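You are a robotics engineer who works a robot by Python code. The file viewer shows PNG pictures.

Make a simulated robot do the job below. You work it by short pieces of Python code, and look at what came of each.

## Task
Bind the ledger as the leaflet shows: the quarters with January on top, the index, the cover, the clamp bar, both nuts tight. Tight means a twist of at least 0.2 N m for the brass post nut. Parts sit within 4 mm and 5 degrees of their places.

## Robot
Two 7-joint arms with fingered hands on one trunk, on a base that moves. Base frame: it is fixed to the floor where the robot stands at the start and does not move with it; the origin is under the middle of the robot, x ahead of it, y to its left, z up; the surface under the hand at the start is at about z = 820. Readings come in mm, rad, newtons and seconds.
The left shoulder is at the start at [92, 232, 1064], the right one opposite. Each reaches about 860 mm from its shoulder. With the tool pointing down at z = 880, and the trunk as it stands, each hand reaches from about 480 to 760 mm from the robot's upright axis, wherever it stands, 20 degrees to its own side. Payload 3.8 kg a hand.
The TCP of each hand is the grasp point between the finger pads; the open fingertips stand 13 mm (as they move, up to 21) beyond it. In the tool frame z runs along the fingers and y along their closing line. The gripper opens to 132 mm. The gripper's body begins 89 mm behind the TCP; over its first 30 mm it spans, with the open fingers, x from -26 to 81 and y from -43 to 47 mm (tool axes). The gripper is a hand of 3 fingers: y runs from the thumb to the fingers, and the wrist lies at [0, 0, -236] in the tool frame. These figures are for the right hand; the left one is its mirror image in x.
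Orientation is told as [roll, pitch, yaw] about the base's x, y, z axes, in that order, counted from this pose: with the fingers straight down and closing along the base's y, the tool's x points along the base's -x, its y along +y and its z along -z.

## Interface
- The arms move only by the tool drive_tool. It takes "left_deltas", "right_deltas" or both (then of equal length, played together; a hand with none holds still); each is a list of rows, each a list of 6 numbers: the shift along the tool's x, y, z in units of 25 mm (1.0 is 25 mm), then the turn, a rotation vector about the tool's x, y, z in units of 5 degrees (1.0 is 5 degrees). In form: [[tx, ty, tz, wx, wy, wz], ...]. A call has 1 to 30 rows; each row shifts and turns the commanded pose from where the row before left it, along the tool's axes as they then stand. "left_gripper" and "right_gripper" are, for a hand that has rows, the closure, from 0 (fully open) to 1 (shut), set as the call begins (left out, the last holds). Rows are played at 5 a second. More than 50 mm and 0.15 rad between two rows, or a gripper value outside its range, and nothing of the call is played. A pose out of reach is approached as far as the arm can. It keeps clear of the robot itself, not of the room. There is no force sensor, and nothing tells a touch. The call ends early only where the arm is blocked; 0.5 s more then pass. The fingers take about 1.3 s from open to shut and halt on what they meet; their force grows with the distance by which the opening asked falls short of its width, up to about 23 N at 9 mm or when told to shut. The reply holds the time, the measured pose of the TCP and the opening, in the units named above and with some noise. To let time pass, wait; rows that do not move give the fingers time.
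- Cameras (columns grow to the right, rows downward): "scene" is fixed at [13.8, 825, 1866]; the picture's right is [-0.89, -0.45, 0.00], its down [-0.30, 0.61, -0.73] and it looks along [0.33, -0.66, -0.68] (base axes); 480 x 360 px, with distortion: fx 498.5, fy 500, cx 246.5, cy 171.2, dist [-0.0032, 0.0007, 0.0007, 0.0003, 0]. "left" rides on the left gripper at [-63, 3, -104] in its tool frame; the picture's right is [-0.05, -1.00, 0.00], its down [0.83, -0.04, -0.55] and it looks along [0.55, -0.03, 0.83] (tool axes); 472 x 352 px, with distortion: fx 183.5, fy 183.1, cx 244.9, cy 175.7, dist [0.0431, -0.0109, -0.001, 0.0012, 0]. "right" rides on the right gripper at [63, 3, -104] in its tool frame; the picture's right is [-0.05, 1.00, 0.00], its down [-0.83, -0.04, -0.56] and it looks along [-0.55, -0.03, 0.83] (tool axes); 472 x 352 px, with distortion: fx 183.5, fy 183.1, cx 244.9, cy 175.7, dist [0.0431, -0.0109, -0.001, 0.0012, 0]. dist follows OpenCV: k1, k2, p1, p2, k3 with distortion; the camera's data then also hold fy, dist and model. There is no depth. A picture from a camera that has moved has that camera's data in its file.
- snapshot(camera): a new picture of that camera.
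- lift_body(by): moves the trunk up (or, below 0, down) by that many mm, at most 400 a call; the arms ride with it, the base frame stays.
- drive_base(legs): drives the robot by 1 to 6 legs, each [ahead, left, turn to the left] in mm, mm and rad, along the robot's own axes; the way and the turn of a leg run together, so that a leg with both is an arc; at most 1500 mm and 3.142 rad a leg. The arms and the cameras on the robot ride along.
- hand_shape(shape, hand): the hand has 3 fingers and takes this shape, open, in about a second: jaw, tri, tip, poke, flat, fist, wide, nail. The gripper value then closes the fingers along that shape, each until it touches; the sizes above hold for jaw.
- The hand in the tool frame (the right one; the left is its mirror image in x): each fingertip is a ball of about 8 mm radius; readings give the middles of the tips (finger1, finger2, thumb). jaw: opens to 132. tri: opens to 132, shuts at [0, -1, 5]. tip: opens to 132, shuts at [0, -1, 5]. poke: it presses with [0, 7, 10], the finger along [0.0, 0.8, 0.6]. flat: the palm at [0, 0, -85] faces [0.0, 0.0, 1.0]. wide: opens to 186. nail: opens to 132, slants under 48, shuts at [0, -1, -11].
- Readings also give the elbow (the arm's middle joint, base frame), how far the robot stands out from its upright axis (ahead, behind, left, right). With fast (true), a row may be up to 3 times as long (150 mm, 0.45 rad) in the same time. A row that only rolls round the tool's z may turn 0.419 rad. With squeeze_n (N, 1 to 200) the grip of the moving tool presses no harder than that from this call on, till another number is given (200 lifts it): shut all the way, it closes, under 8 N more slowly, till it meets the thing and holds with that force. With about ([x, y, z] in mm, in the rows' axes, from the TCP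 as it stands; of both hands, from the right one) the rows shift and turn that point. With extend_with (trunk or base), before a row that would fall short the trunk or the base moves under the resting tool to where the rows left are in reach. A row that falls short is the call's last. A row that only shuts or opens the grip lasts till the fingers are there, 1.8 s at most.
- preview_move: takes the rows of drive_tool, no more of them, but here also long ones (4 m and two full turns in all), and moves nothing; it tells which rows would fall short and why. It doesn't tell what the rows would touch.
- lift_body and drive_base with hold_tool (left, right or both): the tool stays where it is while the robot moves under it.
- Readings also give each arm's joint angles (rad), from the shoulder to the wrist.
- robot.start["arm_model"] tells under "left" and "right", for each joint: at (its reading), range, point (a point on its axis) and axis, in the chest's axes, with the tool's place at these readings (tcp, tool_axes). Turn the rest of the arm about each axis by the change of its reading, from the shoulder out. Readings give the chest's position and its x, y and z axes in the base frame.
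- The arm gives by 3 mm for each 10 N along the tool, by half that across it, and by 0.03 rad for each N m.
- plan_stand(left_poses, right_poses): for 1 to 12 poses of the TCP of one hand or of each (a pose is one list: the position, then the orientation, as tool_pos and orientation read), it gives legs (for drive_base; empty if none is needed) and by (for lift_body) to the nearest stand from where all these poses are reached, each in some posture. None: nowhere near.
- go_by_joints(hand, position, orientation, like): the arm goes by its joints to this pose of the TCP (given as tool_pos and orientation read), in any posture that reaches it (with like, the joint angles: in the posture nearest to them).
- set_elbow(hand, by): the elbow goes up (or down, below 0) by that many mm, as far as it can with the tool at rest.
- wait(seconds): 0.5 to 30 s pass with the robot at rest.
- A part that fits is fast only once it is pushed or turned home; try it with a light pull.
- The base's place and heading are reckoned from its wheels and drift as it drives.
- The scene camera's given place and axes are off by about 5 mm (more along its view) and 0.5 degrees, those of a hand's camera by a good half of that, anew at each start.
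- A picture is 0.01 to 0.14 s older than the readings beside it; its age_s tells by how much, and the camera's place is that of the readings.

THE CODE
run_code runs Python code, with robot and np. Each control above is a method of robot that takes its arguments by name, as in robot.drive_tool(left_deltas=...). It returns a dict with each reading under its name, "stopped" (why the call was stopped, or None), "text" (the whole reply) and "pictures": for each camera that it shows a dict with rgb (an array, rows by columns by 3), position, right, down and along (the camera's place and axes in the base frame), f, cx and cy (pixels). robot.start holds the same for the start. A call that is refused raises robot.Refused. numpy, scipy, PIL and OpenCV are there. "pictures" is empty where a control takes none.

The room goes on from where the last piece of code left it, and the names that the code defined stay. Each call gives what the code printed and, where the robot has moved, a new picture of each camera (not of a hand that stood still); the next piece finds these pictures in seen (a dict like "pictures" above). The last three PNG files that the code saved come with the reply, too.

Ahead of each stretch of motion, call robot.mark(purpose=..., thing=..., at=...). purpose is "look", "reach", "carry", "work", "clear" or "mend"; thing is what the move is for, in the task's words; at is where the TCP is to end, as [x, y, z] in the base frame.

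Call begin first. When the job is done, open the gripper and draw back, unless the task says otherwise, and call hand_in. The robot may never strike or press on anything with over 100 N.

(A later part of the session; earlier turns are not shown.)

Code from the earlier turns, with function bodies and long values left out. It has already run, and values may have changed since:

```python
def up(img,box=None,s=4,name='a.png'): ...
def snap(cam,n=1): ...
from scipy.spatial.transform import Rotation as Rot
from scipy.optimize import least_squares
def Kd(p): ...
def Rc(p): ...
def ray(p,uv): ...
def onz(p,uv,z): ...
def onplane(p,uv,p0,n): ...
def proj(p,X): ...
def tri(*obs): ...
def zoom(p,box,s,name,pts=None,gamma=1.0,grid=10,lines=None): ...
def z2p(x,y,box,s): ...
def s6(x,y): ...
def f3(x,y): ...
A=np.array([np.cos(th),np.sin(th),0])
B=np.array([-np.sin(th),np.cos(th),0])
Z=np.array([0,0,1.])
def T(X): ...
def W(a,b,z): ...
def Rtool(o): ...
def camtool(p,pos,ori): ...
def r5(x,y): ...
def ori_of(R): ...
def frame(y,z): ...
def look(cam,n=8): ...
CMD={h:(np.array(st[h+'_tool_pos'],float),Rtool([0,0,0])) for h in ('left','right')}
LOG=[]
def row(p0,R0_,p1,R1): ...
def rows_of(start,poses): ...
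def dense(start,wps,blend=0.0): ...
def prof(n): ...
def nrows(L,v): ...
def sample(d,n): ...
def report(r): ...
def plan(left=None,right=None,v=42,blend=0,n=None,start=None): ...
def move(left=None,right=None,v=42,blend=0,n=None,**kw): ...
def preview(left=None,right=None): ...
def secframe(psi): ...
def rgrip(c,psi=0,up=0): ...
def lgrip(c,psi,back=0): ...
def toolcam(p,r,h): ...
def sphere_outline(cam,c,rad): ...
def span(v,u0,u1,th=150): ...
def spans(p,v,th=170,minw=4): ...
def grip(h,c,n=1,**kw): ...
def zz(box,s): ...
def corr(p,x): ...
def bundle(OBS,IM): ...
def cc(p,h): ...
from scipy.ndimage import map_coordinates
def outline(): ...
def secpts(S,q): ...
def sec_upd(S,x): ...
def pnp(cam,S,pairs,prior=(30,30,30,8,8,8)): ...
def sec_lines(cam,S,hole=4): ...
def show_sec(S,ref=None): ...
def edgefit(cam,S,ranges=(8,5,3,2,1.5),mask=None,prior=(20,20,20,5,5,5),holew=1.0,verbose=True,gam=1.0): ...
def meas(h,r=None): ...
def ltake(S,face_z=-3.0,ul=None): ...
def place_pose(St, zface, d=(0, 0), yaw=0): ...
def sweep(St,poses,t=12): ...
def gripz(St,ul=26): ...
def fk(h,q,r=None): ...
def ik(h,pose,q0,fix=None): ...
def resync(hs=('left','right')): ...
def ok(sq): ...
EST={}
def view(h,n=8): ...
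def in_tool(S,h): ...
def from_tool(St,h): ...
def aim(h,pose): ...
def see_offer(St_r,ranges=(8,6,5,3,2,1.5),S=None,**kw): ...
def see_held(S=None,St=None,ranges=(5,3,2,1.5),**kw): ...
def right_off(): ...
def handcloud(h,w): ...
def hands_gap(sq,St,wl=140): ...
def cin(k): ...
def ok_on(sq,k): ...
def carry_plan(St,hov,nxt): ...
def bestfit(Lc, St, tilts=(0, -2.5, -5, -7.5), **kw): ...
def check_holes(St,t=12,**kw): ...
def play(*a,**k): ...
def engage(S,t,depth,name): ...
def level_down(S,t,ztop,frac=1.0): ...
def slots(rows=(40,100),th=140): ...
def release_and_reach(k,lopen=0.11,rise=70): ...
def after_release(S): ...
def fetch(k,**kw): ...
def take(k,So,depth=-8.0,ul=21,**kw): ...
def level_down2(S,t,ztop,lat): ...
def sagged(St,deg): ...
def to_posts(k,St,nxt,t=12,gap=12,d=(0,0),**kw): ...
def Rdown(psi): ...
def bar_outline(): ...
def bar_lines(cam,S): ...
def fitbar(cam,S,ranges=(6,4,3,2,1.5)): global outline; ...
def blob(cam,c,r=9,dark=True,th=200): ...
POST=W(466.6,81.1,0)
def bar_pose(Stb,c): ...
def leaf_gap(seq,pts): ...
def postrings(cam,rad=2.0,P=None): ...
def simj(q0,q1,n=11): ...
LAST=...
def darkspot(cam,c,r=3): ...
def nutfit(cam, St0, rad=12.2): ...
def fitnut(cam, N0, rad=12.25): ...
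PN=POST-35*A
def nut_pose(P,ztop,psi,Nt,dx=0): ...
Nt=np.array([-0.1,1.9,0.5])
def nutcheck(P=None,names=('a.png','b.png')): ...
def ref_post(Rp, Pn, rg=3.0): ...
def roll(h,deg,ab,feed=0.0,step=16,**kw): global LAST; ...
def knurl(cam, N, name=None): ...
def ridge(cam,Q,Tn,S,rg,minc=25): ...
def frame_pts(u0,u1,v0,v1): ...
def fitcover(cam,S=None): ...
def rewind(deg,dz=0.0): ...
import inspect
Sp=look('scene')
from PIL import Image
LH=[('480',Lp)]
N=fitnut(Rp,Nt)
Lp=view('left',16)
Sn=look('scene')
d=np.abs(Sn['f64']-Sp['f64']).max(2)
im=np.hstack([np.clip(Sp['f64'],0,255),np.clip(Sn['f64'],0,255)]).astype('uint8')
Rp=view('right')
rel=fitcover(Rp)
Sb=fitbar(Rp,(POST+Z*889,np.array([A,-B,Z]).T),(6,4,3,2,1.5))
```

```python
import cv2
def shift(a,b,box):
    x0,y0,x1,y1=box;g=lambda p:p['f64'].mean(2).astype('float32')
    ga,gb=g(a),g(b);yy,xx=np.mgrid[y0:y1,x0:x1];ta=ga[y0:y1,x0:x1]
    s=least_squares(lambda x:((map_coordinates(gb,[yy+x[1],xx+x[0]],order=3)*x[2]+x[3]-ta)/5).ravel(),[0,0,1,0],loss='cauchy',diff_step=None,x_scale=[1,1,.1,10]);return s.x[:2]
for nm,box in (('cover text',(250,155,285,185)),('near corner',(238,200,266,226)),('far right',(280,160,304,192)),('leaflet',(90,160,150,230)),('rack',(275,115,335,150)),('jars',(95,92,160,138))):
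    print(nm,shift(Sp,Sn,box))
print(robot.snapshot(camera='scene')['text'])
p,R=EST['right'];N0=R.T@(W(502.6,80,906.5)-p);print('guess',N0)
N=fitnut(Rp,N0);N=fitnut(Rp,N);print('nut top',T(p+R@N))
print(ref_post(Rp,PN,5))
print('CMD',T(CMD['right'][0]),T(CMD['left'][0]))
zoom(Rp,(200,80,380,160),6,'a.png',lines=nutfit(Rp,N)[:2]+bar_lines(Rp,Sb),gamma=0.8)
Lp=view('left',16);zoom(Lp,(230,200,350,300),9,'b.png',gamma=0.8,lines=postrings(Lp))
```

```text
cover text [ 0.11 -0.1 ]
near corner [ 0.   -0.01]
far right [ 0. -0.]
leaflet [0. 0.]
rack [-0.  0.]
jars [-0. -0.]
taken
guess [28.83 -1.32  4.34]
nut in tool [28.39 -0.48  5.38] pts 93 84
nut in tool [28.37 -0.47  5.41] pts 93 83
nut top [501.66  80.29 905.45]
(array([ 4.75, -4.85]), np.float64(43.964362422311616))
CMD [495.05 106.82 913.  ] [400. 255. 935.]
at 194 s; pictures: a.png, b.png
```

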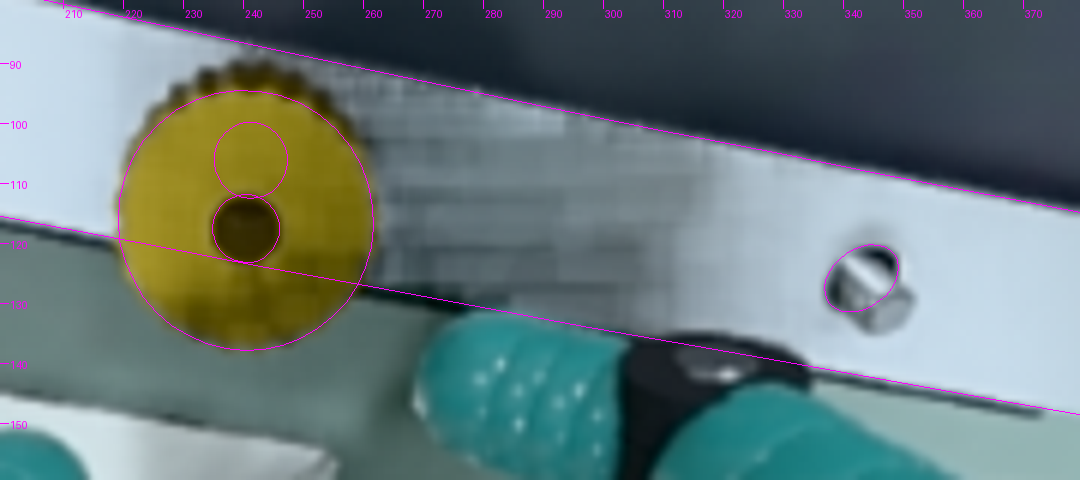

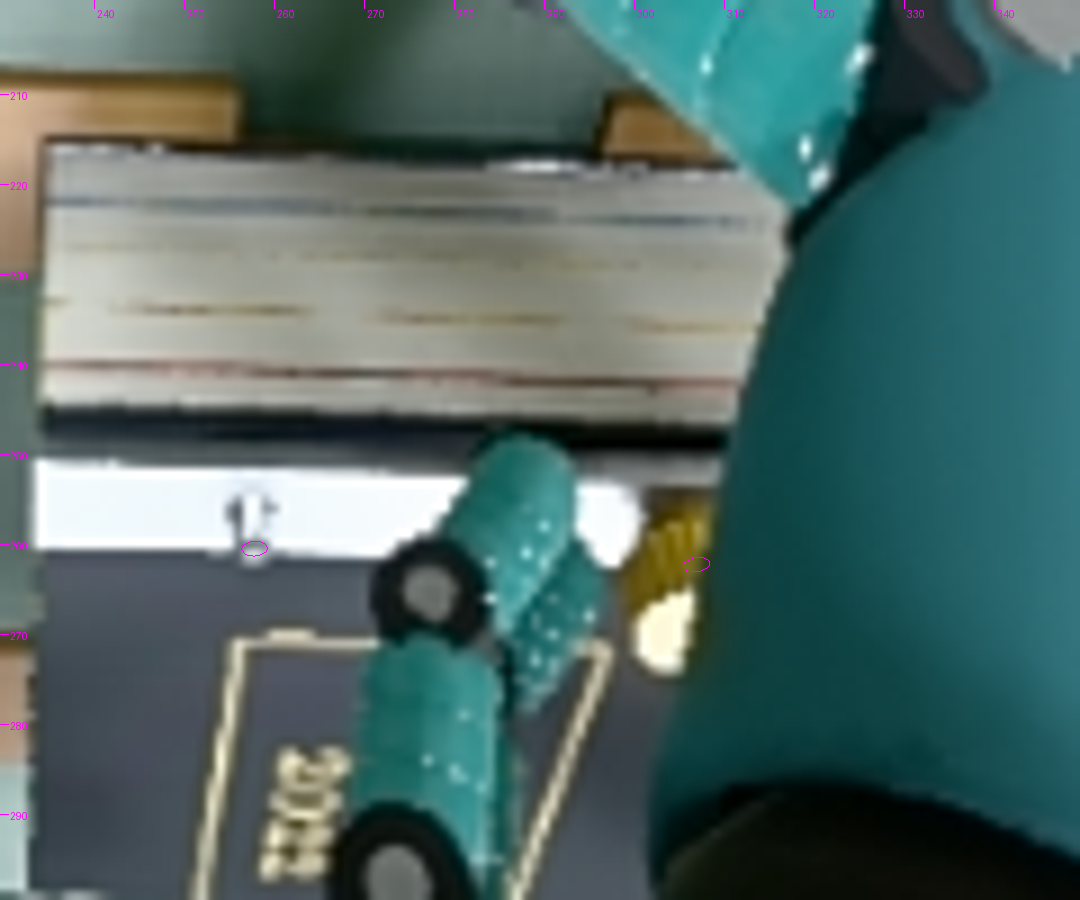

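```python
r=robot.wait(seconds=0.5);LAST=r;LOG.append(r);print(r['text'])
print([ (q['time_s'],q['chest position'],q['chest axes'][1],q['robot x, y, heading']) for q in LOG[-14:]])
Rp=view('right');p,R=EST['right'];N=fitnut(Rp,R.T@(W(501.7,80.3,905.5)-p));print('tcp',T(p),'nut top',T(p+R@N))
for f in LAST['right_fingertips']: print(T(p+R@np.array(f)))
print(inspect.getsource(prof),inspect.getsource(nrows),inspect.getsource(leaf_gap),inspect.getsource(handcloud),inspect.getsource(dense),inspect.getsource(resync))
```

```text
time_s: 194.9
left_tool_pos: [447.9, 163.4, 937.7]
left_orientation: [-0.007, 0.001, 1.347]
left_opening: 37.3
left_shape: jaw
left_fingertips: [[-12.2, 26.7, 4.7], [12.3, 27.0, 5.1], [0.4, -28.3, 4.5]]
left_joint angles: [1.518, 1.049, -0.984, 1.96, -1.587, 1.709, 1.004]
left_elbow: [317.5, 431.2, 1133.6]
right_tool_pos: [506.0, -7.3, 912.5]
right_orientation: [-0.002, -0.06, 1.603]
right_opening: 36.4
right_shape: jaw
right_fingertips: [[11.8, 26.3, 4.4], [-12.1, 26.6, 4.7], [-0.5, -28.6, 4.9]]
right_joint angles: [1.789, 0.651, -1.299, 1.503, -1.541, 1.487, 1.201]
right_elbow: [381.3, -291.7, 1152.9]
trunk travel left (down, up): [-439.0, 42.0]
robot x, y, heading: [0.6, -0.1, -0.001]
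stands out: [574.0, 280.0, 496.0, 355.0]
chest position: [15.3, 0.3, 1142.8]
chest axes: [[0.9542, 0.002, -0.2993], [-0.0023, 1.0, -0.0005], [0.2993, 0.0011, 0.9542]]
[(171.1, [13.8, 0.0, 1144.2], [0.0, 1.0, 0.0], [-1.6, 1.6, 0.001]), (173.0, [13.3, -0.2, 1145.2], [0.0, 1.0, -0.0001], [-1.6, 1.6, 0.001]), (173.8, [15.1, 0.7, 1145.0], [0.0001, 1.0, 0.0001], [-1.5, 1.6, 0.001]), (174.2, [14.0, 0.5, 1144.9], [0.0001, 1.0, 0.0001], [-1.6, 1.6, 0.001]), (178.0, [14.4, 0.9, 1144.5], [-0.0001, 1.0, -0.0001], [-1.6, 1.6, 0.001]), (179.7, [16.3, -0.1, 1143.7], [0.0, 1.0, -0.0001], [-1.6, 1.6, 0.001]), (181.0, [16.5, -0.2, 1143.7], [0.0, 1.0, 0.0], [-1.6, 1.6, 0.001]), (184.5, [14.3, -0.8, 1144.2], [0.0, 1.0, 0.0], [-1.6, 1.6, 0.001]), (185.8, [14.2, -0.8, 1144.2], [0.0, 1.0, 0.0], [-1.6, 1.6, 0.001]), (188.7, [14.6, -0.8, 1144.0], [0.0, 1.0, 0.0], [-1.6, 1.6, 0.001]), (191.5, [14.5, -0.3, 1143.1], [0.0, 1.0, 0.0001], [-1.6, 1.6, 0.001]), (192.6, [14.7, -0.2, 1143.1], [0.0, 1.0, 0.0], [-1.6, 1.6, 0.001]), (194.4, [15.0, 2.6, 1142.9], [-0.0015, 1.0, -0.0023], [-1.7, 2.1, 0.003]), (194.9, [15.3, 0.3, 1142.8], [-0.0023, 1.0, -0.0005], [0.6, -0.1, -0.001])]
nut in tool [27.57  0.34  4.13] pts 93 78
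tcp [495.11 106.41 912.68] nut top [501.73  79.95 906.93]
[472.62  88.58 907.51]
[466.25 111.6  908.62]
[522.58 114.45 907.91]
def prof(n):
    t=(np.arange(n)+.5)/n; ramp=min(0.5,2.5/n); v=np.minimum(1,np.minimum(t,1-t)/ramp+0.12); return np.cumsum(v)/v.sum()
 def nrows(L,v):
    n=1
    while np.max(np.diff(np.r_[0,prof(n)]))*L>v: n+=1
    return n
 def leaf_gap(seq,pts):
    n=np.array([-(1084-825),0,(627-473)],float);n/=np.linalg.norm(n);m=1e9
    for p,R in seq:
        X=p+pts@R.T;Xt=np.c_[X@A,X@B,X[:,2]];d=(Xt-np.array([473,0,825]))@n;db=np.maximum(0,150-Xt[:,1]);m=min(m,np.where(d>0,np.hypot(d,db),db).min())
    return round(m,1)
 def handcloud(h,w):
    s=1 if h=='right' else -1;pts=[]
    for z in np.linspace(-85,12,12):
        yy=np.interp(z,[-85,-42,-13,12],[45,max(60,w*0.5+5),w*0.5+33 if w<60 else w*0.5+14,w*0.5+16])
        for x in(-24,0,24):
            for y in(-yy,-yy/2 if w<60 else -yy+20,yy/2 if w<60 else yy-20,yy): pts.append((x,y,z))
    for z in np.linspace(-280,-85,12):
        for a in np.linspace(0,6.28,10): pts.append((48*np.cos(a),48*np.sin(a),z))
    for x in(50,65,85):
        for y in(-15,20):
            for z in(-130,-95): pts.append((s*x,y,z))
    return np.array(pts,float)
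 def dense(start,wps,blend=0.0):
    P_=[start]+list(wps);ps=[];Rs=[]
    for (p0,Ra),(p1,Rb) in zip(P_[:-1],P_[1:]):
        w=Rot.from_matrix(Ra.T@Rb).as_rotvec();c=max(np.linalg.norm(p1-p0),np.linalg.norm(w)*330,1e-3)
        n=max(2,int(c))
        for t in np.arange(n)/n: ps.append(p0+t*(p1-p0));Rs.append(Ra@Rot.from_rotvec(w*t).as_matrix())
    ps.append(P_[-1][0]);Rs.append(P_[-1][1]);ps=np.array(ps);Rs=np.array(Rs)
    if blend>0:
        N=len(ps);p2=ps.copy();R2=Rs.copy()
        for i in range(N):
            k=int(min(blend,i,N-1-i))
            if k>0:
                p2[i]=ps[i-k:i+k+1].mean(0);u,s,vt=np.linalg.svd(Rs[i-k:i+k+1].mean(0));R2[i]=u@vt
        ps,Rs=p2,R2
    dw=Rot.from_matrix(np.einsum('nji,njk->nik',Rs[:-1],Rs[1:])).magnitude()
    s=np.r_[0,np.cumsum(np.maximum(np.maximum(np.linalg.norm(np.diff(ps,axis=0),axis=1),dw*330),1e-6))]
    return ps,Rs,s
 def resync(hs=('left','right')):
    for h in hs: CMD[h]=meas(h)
at 195 s; pictures: scene
```

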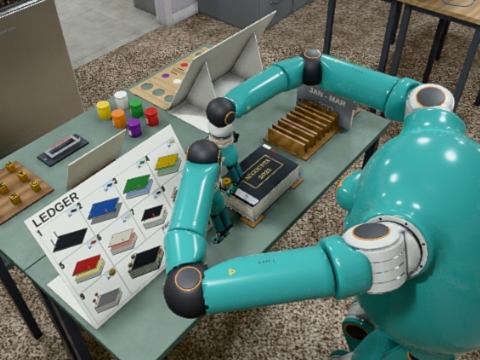

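```python
Lp=view('left',24);Rp=view('right',16);p,R=EST['right']
a=np.linspace(0,2*np.pi,40);L=[]
for f in LAST['right_fingertips']:
    c=p+R@np.array(f);d=c-Lp['position'];d/=np.linalg.norm(d);u=np.cross(d,Z);u/=np.linalg.norm(u);v=np.cross(d,u)
    L.append(proj(Lp,c+8*(np.cos(a)[:,None]*u+np.sin(a)[:,None]*v)))
Sb=fitbar(Rp,(POST+Z*889,np.array([A,-B,Z]).T),(6,4,3,2,1.5));print('bar',T(Sb[0]))
N=fitnut(Rp,R.T@(W(501.7,80.3,906.5)-p));Nw=p+R@N;print(T(Nw))
for dz in (0,15): L.append(proj(Lp,Nw-dz*Z+12.25*(np.cos(a)[:,None]*A+np.sin(a)[:,None]*B)))
zoom(Lp,(230,235,330,290),11,'a.png',gamma=0.8,lines=L+postrings(Lp)+bar_lines(Lp,Sb))
zoom(Lp,(230,235,330,290),11,'b.png',gamma=0.8)
L=[]
for f in LAST['right_fingertips']:
    c=p+R@np.array(f);d=c-Rp['position'];d/=np.linalg.norm(d);u=np.cross(d,Z);u/=np.linalg.norm(u);v=np.cross(d,u)
    L.append(proj(Rp,c+8*(np.cos(a)[:,None]*u+np.sin(a)[:,None]*v)))
zoom(Rp,(150,70,370,220),5,'c.png',gamma=0.8,lines=L)
print(T(Lp['position']))
```

```text
edges 118 inliers 106 holes 0 0 rms 0.16
bar [466.76  78.61 890.28]
nut in tool [27.54  0.35  4.2 ] pts 93 78
[501.72  79.98 906.86]
[ 399.58  324.86 1048.09]
at 195 s; pictures: a.png, b.png, c.png
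```

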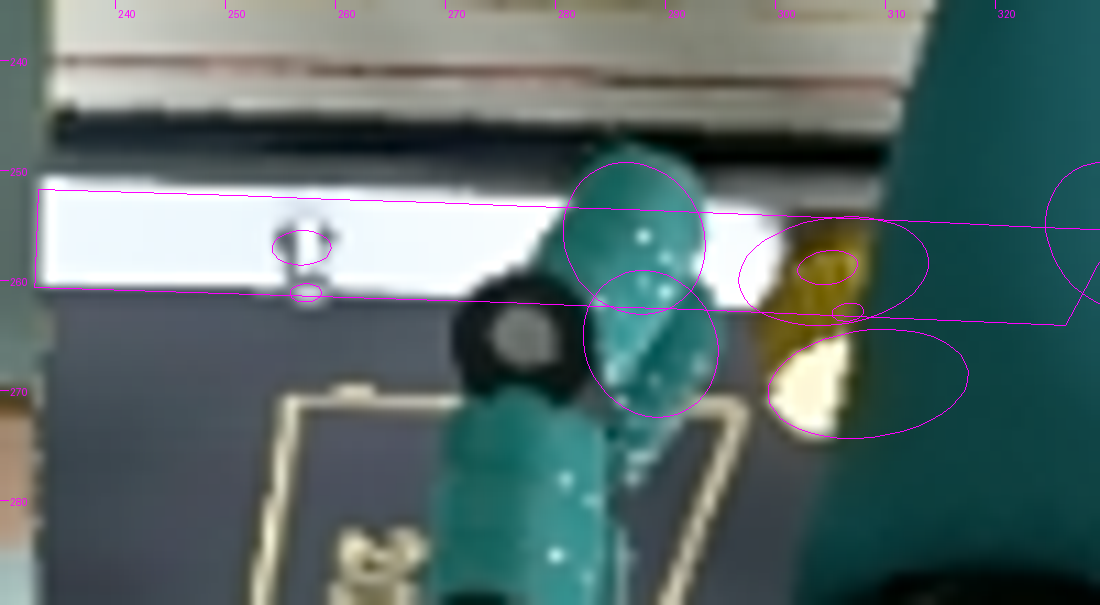

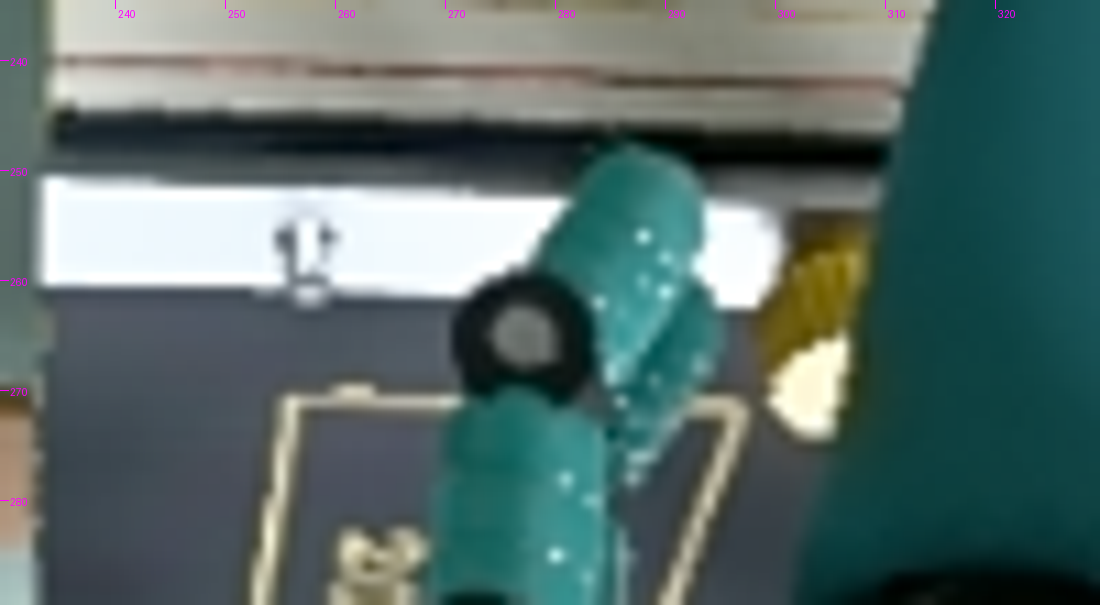

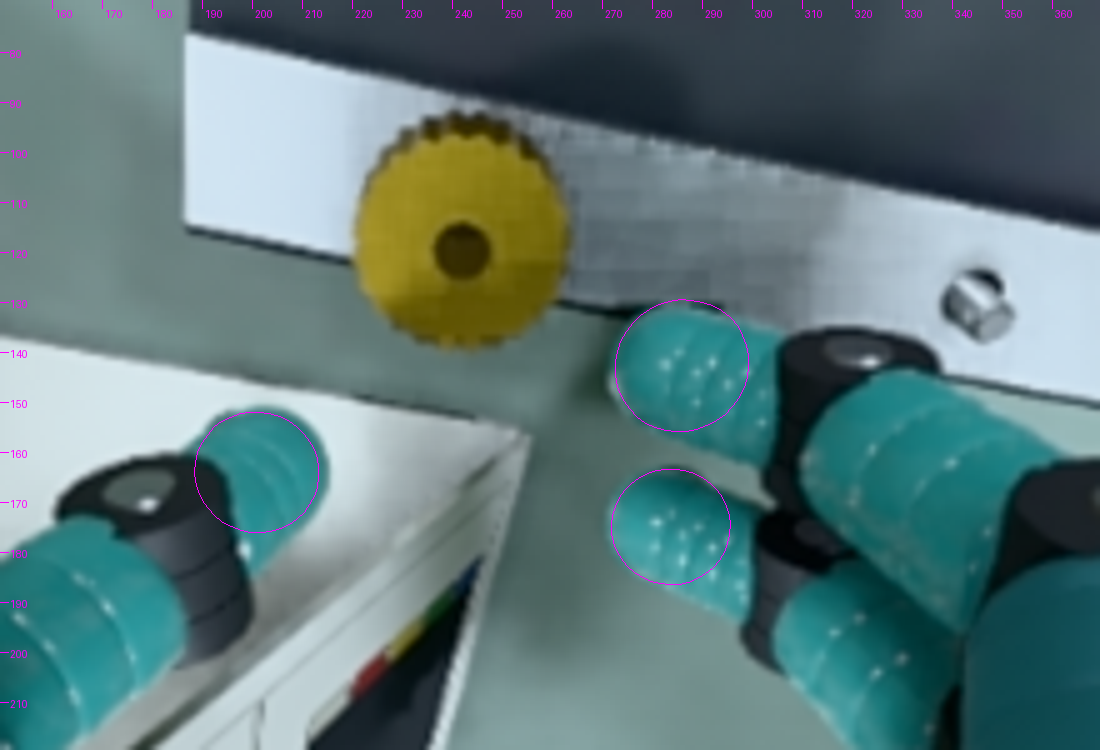

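```python
def shift(a,b,box):
    x0,y0,x1,y1=box;g=lambda p:p['f64'].mean(2).astype('float64')
    ga,gb=g(a),g(b);yy,xx=np.mgrid[y0:y1,x0:x1];ta=ga[y0:y1,x0:x1]
    s=least_squares(lambda x:((map_coordinates(gb,[yy+x[1],xx+x[0]],order=3)*x[2]+x[3]-ta)/5).ravel(),[0.01,0.01,1,0.1],loss='cauchy');return s.x[:2]
for nm,box in (('cover text',(250,155,285,185)),('near corner',(238,200,266,226)),('far right',(280,160,304,192)),('leaflet',(90,160,150,230)),('rack',(275,115,335,150))):
    print(nm,shift(Sp,Sn,box))
CMD['right']=(EST['right'][0].copy(),EST['right'][1].copy())
AX=W(501.9,80.1,0)
R1=Rdown(104.7);tgt=(AX+Z*914-R1@np.array([0,1.5,0]),R1)
print(np.degrees(Rot.from_matrix(CMD['right'][1].T@R1).as_rotvec()))
seq=plan(right=[tgt],v=10);print(len(seq['right']),ok(seq))
robot.mark(purpose="mend",thing="first brass nut: bring the open hand back over it after the blocked wind-back",at=[round(float(x),1) for x in tgt[0]])
r=play(seq)
Rp=view('right');N=fitnut(Rp,np.array([0,1.5,8.]));p,R=EST['right'];print('nut top',T(p+R@N),'tcp',T(p),LAST['right_fingertips']);rel=fitcover(Rp)
zoom(Rp,(170,90,330,215),6,'a.png',lines=nutfit(Rp,N)[:2],gamma=0.8)
```

```text
cover text [ 0.37 -0.32]
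near corner [ 0.34 -0.37]
far right [ 0.29 -0.26]
leaflet [ 0. -0.]
rack [-0. -0.]
[-0.18  3.38  0.04]
4 True
t 196.1 stopped None
left T [400.34 256.96 938.6 ] err [0.34 1.96 3.6 ] roterr deg [-0.06 -0.4   0.08] open 37.3 q [ 1.52  1.05 -0.98  1.96 -1.59  1.71  1.  ] elb [ 213.  491. 1134.]
right T [502.26  78.92 912.7 ] err [-1.09 -1.56 -1.3 ] roterr deg [ 0.21  0.11 -0.07] open 36.4 q [ 1.79  0.69 -1.32  1.53 -1.54  1.52  1.19] elb [ 434. -213. 1162.]
nut in tool [-1.56  0.77  5.41] pts 95 84
nut top [500.55  80.71 907.08] tcp [501.69  79.38 912.48] [[11.8, 26.3, 4.4], [-12.1, 26.6, 4.7], [-0.5, -28.6, 4.9]]
pts 67 tcp on cover (u,v,height) [93.36 35.47 27.39] sd [0.05 0.03 0.09]
at 196 s; pictures: scene, right, a.png
```

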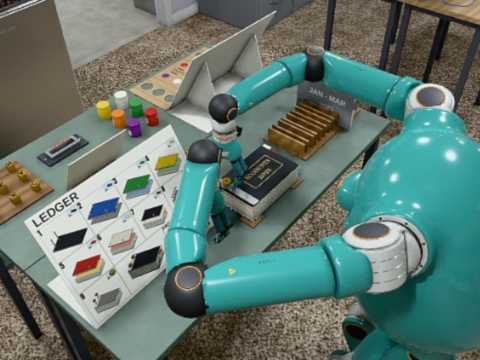

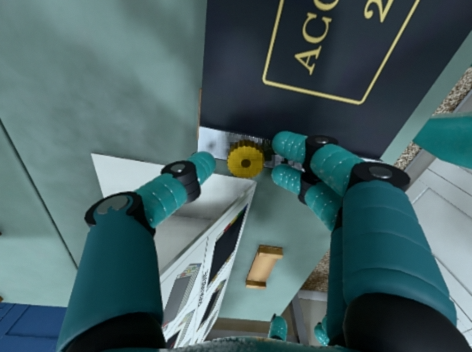

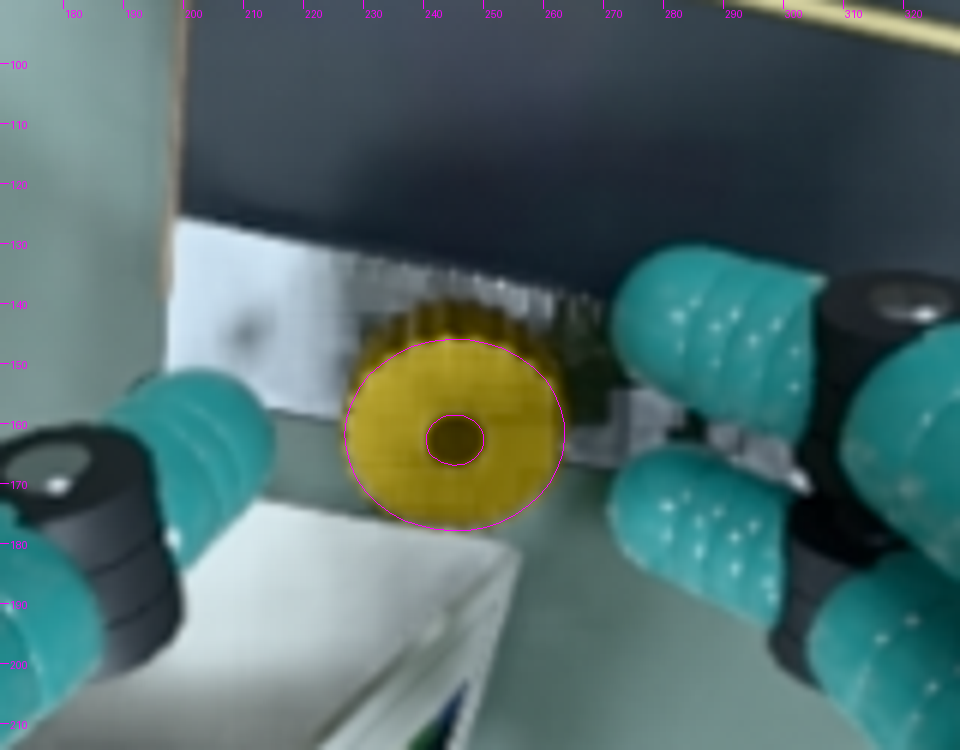

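```python
robot.mark(purpose="work",thing="first brass nut: wind the open hand back for the next stroke",at=[round(float(x),1) for x in CMD['right'][0]])
r=roll('right',-225.3,(0,1.5),feed=0.0,step=18)
Rp=view('right');N=fitnut(Rp,np.array([0,1.5,6.]));p,R=EST['right'];print('nut top',T(p+R@N),'tcp',T(p),'cmd',T(CMD['right'][0]),LAST['right_fingertips']);rel=fitcover(Rp);print('nut over cover',rel[2]-N[2])
Sb=fitbar(Rp,(POST+Z*889,np.array([A,-B,Z]).T),(4,3,2,1.5));print('bar',T(Sb[0]),'tcp over bar',p[2]-(Sb[0]+Sb[1][:,0]*35)[2])
zoom(Rp,(170,90,330,215),6,'a.png',lines=nutfit(Rp,N)[:2]+bar_lines(Rp,Sb)[:4],gamma=0.8)
Lp=view('left',16);LH.append(('640open',Lp));zoom(Lp,(230,235,330,290),11,'b.png',gamma=0.8)
```

```text
t 199.5 stopped None
left T [400.32 257.06 938.6 ] err [0.32 2.06 3.6 ] roterr deg [-0.06 -0.4   0.08] open 37.3 q [ 1.52  1.05 -0.98  1.96 -1.59  1.71  1.  ] elb [ 213.  491. 1134.]
right T [499.92  78.39 912.9 ] err [-1.23 -0.42 -1.1 ] roterr deg [ 0.23  0.06 -0.24] open 36.4 q [ 1.78  0.69 -1.29  1.54 -1.56  1.54 -2.73] elb [ 436. -215. 1154.]
nut in tool [-1.76  1.67  6.7 ] pts 95 91
nut top [502.6   79.07 906.52] tcp [500.25  78.5  913.22] cmd [501.15  78.8  914.  ] [[11.8, 26.3, 4.4], [-12.1, 26.6, 4.7], [-0.5, -28.6, 4.9]]
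pts 105 tcp on cover (u,v,height) [93.74 32.44 29.45] sd [0.05 0.12 0.16]
nut over cover 22.746568194513483
edges 105 inliers 91 holes 0 0 rms 0.16
bar [466.62  78.78 889.19] tcp over bar 23.730846458341603
at 200 s; pictures: scene, right, a.png, b.png
```

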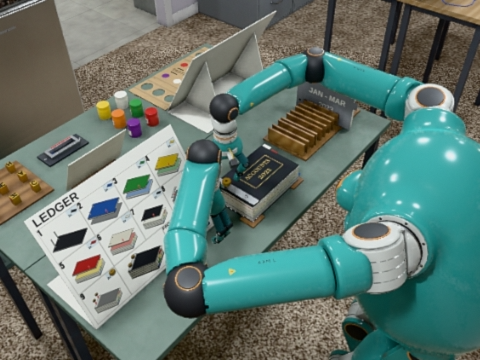

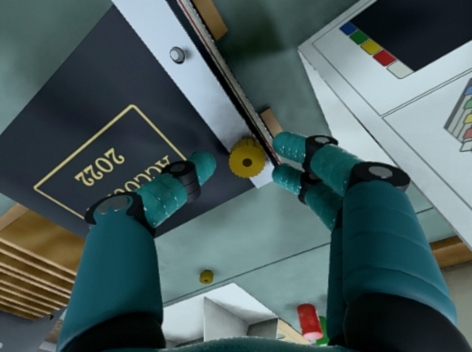

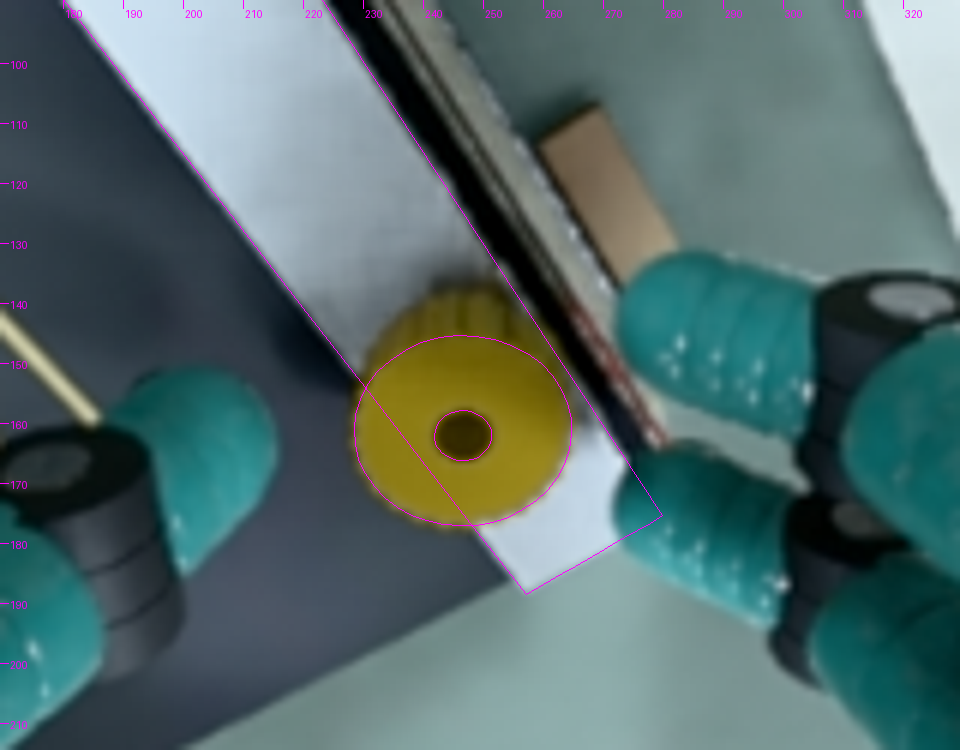

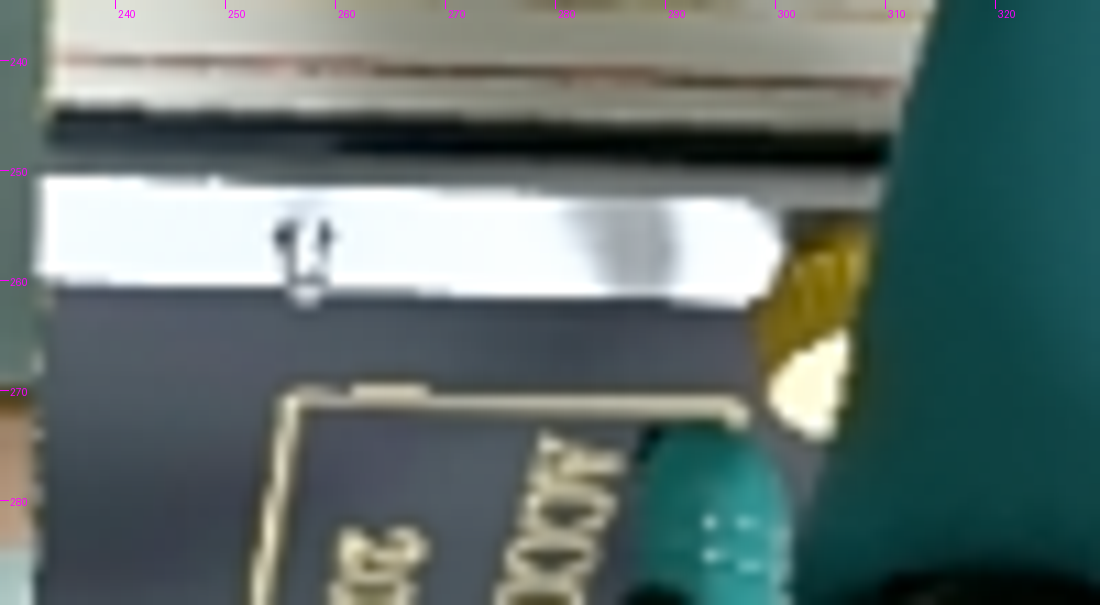

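```python
def state(tag='',guess=(0,1.5,2.),pic=True,left=True):
    Rp=view('right');N=fitnut(Rp,np.array(guess));p,R=EST['right'];rel=fitcover(Rp)
    e=np.degrees(Rot.from_matrix(CMD['right'][1].T@meas('right')[1]).as_rotvec())
    print(tag,'tcp',T(p),'cmd',T(CMD['right'][0]),'nut over cover',None if rel is None else round(rel[2]-N[2],2),'rot err',e,LAST['right_fingertips'])
    if pic: zoom(Rp,(190,100,310,215),7,'a.png',lines=nutfit(Rp,N)[:2],gamma=0.8)
    if left:
        Lp=view('left',16);LH.append((tag,Lp));zoom(Lp,(230,235,330,290),11,'b.png',gamma=0.8)
    return Rp,N
p,R=CMD['right'];tgt=(p+0.3*A+0.4*B-4.2*Z,R)
robot.mark(purpose="work",thing="first brass nut: screw it down on the far post",at=[round(float(x),1) for x in tgt[0]])
r=move(right=[tgt],v=3)
r=grip('right',1.0)
R0,N0=state('grip3',left=False);K0=knurl(R0,N0)
if abs(N0[2]-2)<2.0 and 12<LAST['right_opening']<18:
    r=roll('right',160,(0,1.5),feed=0.6,step=14)
    R1,N1=state('800');K1=knurl(R1,N1)
```

```text
t 200.2 stopped None
left T [400.34 256.96 938.6 ] err [0.34 1.96 3.6 ] roterr deg [-0.06 -0.4   0.08] open 37.3 q [ 1.52  1.05 -0.98  1.96 -1.59  1.71  1.  ] elb [ 213.  491. 1134.]
right T [501.46  79.25 910.  ] err [0.01 0.05 0.2 ] roterr deg [ 0.23  0.06 -0.36] open 36.4 q [ 1.77  0.69 -1.29  1.53 -1.56  1.54 -2.73] elb [ 436. -216. 1152.]
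t 201.7 stopped None
left T [400.26 256.84 938.7 ] err [0.26 1.84 3.7 ] roterr deg [-0.06 -0.4   0.08] open 37.3 q [ 1.52  1.05 -0.98  1.96 -1.59  1.71  1.  ] elb [ 213.  491. 1134.]
right T [501.34  78.91 909.6 ] err [-0.11 -0.29 -0.2 ] roterr deg [ 0.21  0.01 -0.36] open 16.4 q [ 1.77  0.69 -1.29  1.53 -1.56  1.54 -2.73] elb [ 435. -216. 1155.]
nut in tool [-0.95  0.81  2.28] pts 85 82
pts 114 tcp on cover (u,v,height) [94.22 33.29 25.33] sd [0.05 0.12 0.15]
grip3 tcp [501.06  78.54 909.49] cmd [501.45  79.2  909.8 ] nut over cover 23.04 rot err [-0.17  0.11  0.36] [[12.2, 14.9, 4.1], [-12.5, 14.6, 5.0], [0.4, -17.2, 3.7]]
t 204.9 stopped None
left T [400.31 256.65 938.8 ] err [0.31 1.65 3.8 ] roterr deg [-0.06 -0.4   0.08] open 37.3 q [ 1.52  1.05 -0.98  1.96 -1.59  1.71  1.  ] elb [ 213.  491. 1134.]
right T [502.13  81.25 907.9 ] err [-0.33 -0.73 -1.3 ] roterr deg [ 0.04 -0.12 -0.34] open 15.9 q [ 1.78  0.68 -1.31  1.52 -1.56  1.53  0.06] elb [ 433. -207. 1157.]
nut in tool [-0.73  1.65  1.95] pts 87 78
pts 75 tcp on cover (u,v,height) [94.19 35.1  23.98] sd [1.14 4.87 0.15]
800 tcp [501.35  80.92 907.51] cmd [502.46  81.98 909.2 ] nut over cover 22.03 rot err [0.06 0.11 0.34] [[12.2, 14.9, 4.1], [-12.5, 14.6, 5.0], [-0.2, -16.0, 4.2]]
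at 205 s; pictures: scene, right, a.png, b.png
```

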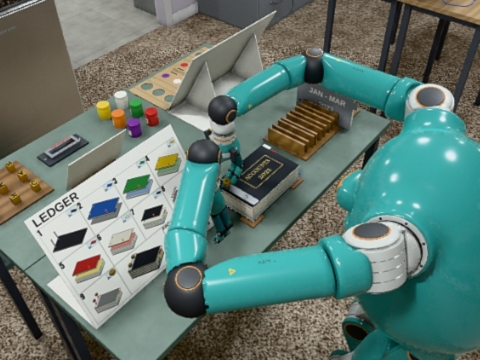

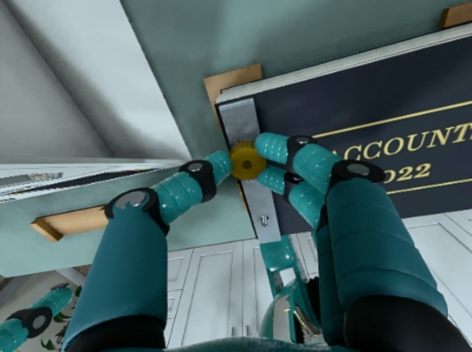

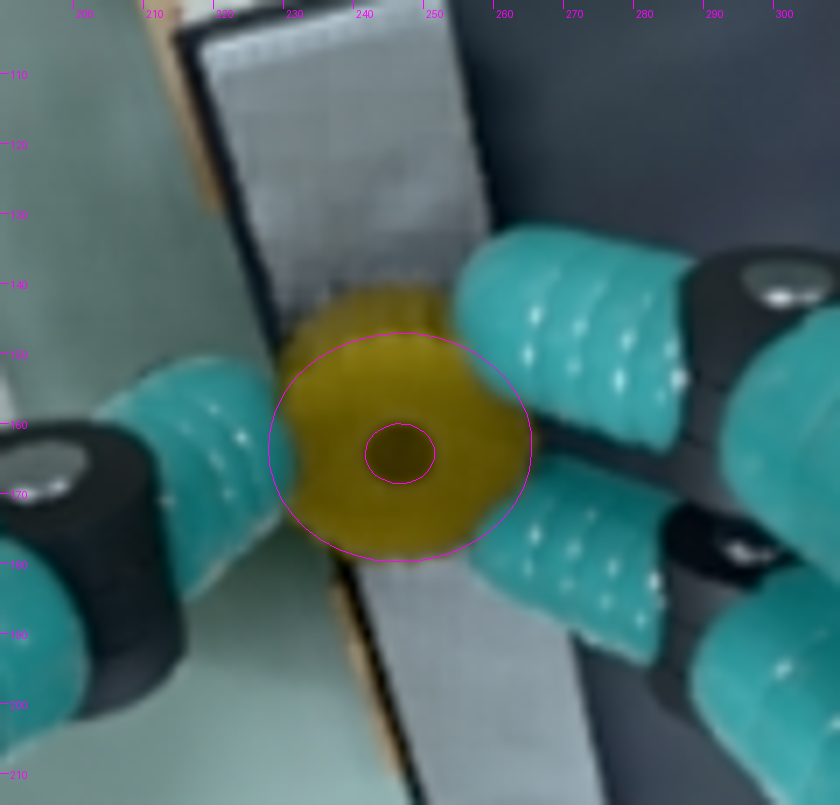

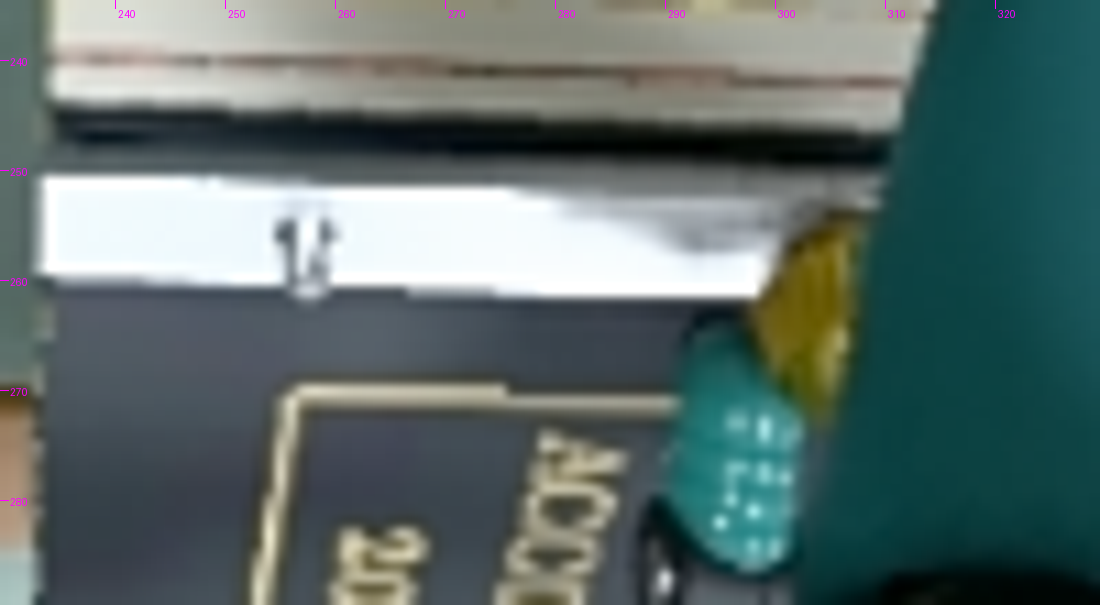

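```python
r=roll('right',160,(0,1.5),feed=0.4,step=14)
R2,N2_=state('960');K2=knurl(R2,N2_)
```

```text
t 208.0 stopped None
left T [400.26 256.84 938.8 ] err [0.26 1.84 3.8 ] roterr deg [-0.06 -0.4   0.08] open 37.3 q [ 1.52  1.05 -0.98  1.96 -1.59  1.71  1.  ] elb [ 213.  491. 1134.]
right T [502.37  78.43 908.  ] err [-0.09 -0.59 -0.8 ] roterr deg [-0.02  0.11 -0.37] open 15.5 q [ 1.79  0.69 -1.32  1.52 -1.54  1.52  2.85] elb [ 435. -211. 1159.]
nut in tool [-0.37  0.94  2.44] pts 86 79
pts 100 tcp on cover (u,v,height) [93.37 34.22 24.25] sd [0.02 0.03 0.08]
960 tcp [502.72  78.22 908.55] cmd [502.46  79.02 908.8 ] nut over cover 21.81 rot err [-0.    0.11  0.37] [[11.3, 13.4, 5.1], [-12.1, 13.9, 5.0], [-0.2, -16.6, 4.2]]
at 208 s; pictures: scene, right, a.png, b.png
```

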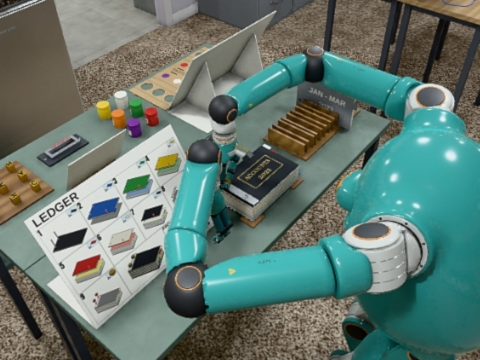

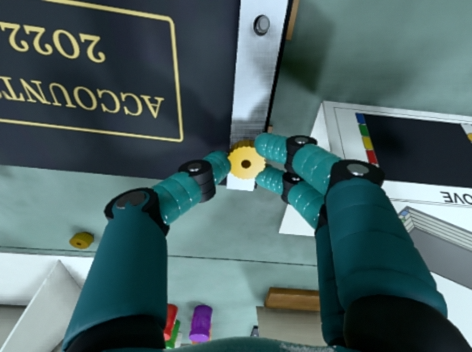

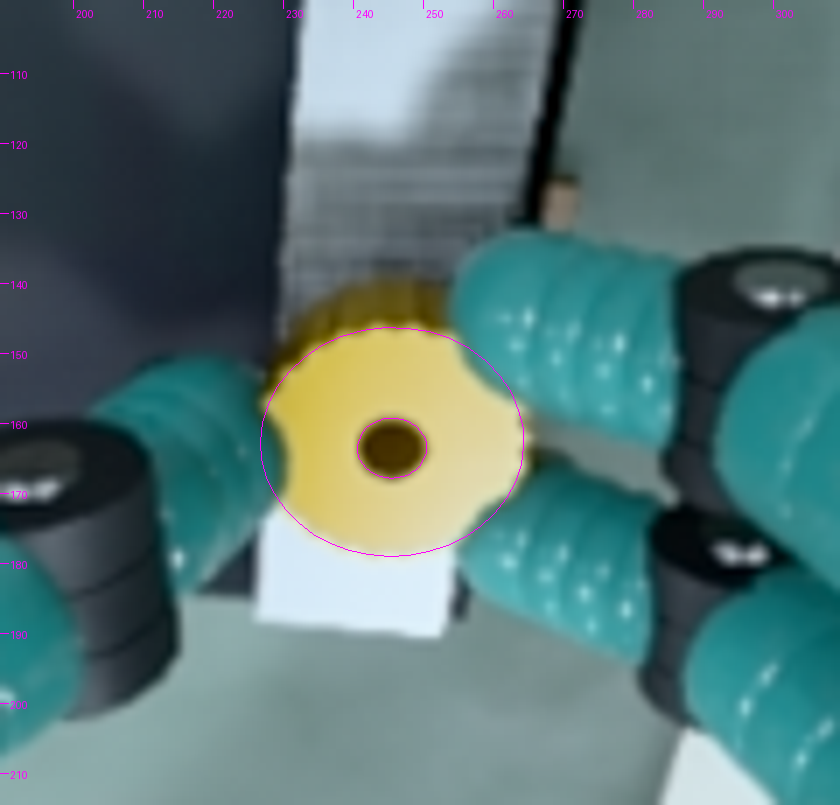

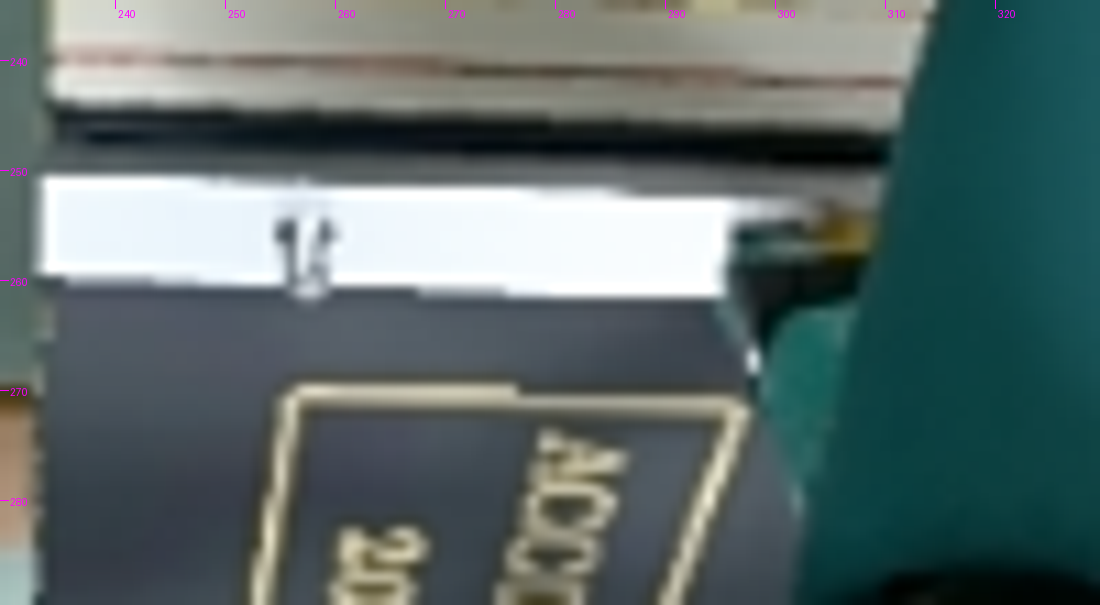

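```python
def rewind2(deg,up=2.5,down=2.5,step=20,ab=(0,1.5),lat=(0,0)):
    global LAST
    grip('right',0.73,quiet=True)
    n=nrows(deg,step);fr=np.r_[0,np.diff(np.r_[0,prof(n)])];ab=np.array([ab[0],ab[1],0.])
    dz=np.zeros(n+1);dz[0]=-up;dz[-1]+=down*0.65;dz[-2]+=down*0.35
    rows=[[0,0,float(z/25),0,0,float(-deg*f/5)] for f,z in zip(fr,dz)]
    r=robot.drive_tool(right_deltas=rows,about=ab.tolist())
    p,R=CMD['right'];R2=R@Rot.from_rotvec([0,0,-np.radians(deg)]).as_matrix();CMD['right']=(p+R@ab-R2@ab+R[:,2]*(down-up),R2)
    LAST=r;LOG.append(r);EST['right']=meas('right')
    if r['stopped'] or 'out of reach' in r['text'] or 'short' in r['text']:
        print(r['text']);resync(['right']);raise RuntimeError('ended early')
    report(r);return r
robot.mark(purpose="work",thing="first brass nut: screw it down on the far post",at=[round(float(x),1) for x in CMD['right'][0]])
r=rewind2(320,2.5,2.7)
Ra,Na=state('960open')
if 0.5<Na[2]<3.5 and abs(Na[0]+1)<1.6 and abs(Na[1]-1.3)<1.5:
    r=grip('right',1.0)
    R0,N0=state('grip4',left=False);K0=knurl(R0,N0)
    r=roll('right',160,(0,1.5),feed=0.5,step=14)
    R1,N1=state('1120');K1=knurl(R1,N1)
```

```text
t 213.5 stopped None
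left T [400.32 257.06 938.6 ] err [0.32 2.06 3.6 ] roterr deg [-0.06 -0.4   0.08] open 37.3 q [ 1.51  1.05 -0.99  1.96 -1.59  1.71  1.  ] elb [ 216.  488. 1136.]
right T [501.52  78.55 908.2 ] err [ 0.07 -0.65 -0.4 ] roterr deg [-0.01 -0.13 -0.07] open 35.6 q [ 1.76  0.69 -1.29  1.54 -1.58  1.54 -2.73] elb [ 435. -212. 1152.]
nut in tool [-1.02  1.67  3.  ] pts 95 92
pts 109 tcp on cover (u,v,height) [93.24 33.04 24.52] sd [0.05 0.12 0.15]
960open tcp [501.94  78.22 908.61] cmd [501.45  79.2  908.6 ] nut over cover 21.52 rot err [-0.06 -0.11  0.07] [[13.2, 26.1, 6.1], [-11.8, 25.8, 5.4], [-0.4, -25.8, 3.9]]
t 215.0 stopped None
left T [400.46 256.89 938.7 ] err [0.46 1.89 3.7 ] roterr deg [-0.06 -0.4   0.08] open 37.3 q [ 1.51  1.05 -0.99  1.96 -1.59  1.71  1.  ] elb [ 216.  488. 1136.]
right T [501.11  77.22 907.  ] err [-0.34 -1.98 -1.6 ] roterr deg [ 0.06 -0.23 -0.19] open 17.5 q [ 1.76  0.69 -1.29  1.54 -1.58  1.54 -2.73] elb [ 435. -212. 1152.]
nut in tool [-0.76  2.01  2.26] pts 83 77
pts 114 tcp on cover (u,v,height) [92.85 33.16 23.76] sd [0.05 0.12 0.15]
grip4 tcp [501.46  77.4  907.21] cmd [501.45  79.2  908.6 ] nut over cover 21.49 rot err [-0.17 -0.17  0.19] [[12.2, 15.1, 4.8], [-12.2, 15.2, 4.0], [-0.8, -16.9, 2.5]]
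t 218.7 stopped None
left T [400.51 257.1  938.5 ] err [0.51 2.1  3.5 ] roterr deg [-0.06 -0.4   0.08] open 37.3 q [ 1.52  1.05 -0.99  1.96 -1.59  1.71  1.  ] elb [ 215.  489. 1133.]
right T [502.09  81.45 908.  ] err [-0.37 -0.53 -0.1 ] roterr deg [ 0.24  0.02 -0.17] open 17.1 q [ 1.77  0.68 -1.29  1.52 -1.57  1.54  0.05] elb [ 435. -211. 1154.]
nut in tool [-0.36  1.85  2.52] pts 82 75
pts 73 tcp on cover (u,v,height) [94.33 34.68 23.45] sd [1.13 4.87 0.15]
1120 tcp [501.32  81.12 907.6 ] cmd [502.46  81.98 908.1 ] nut over cover 20.93 rot err [ 0.23 -0.06  0.17] [[12.2, 15.1, 4.8], [-12.2, 15.2, 4.0], [0.3, -16.2, 4.3]]
at 219 s; pictures: scene, right, a.png, b.png
```

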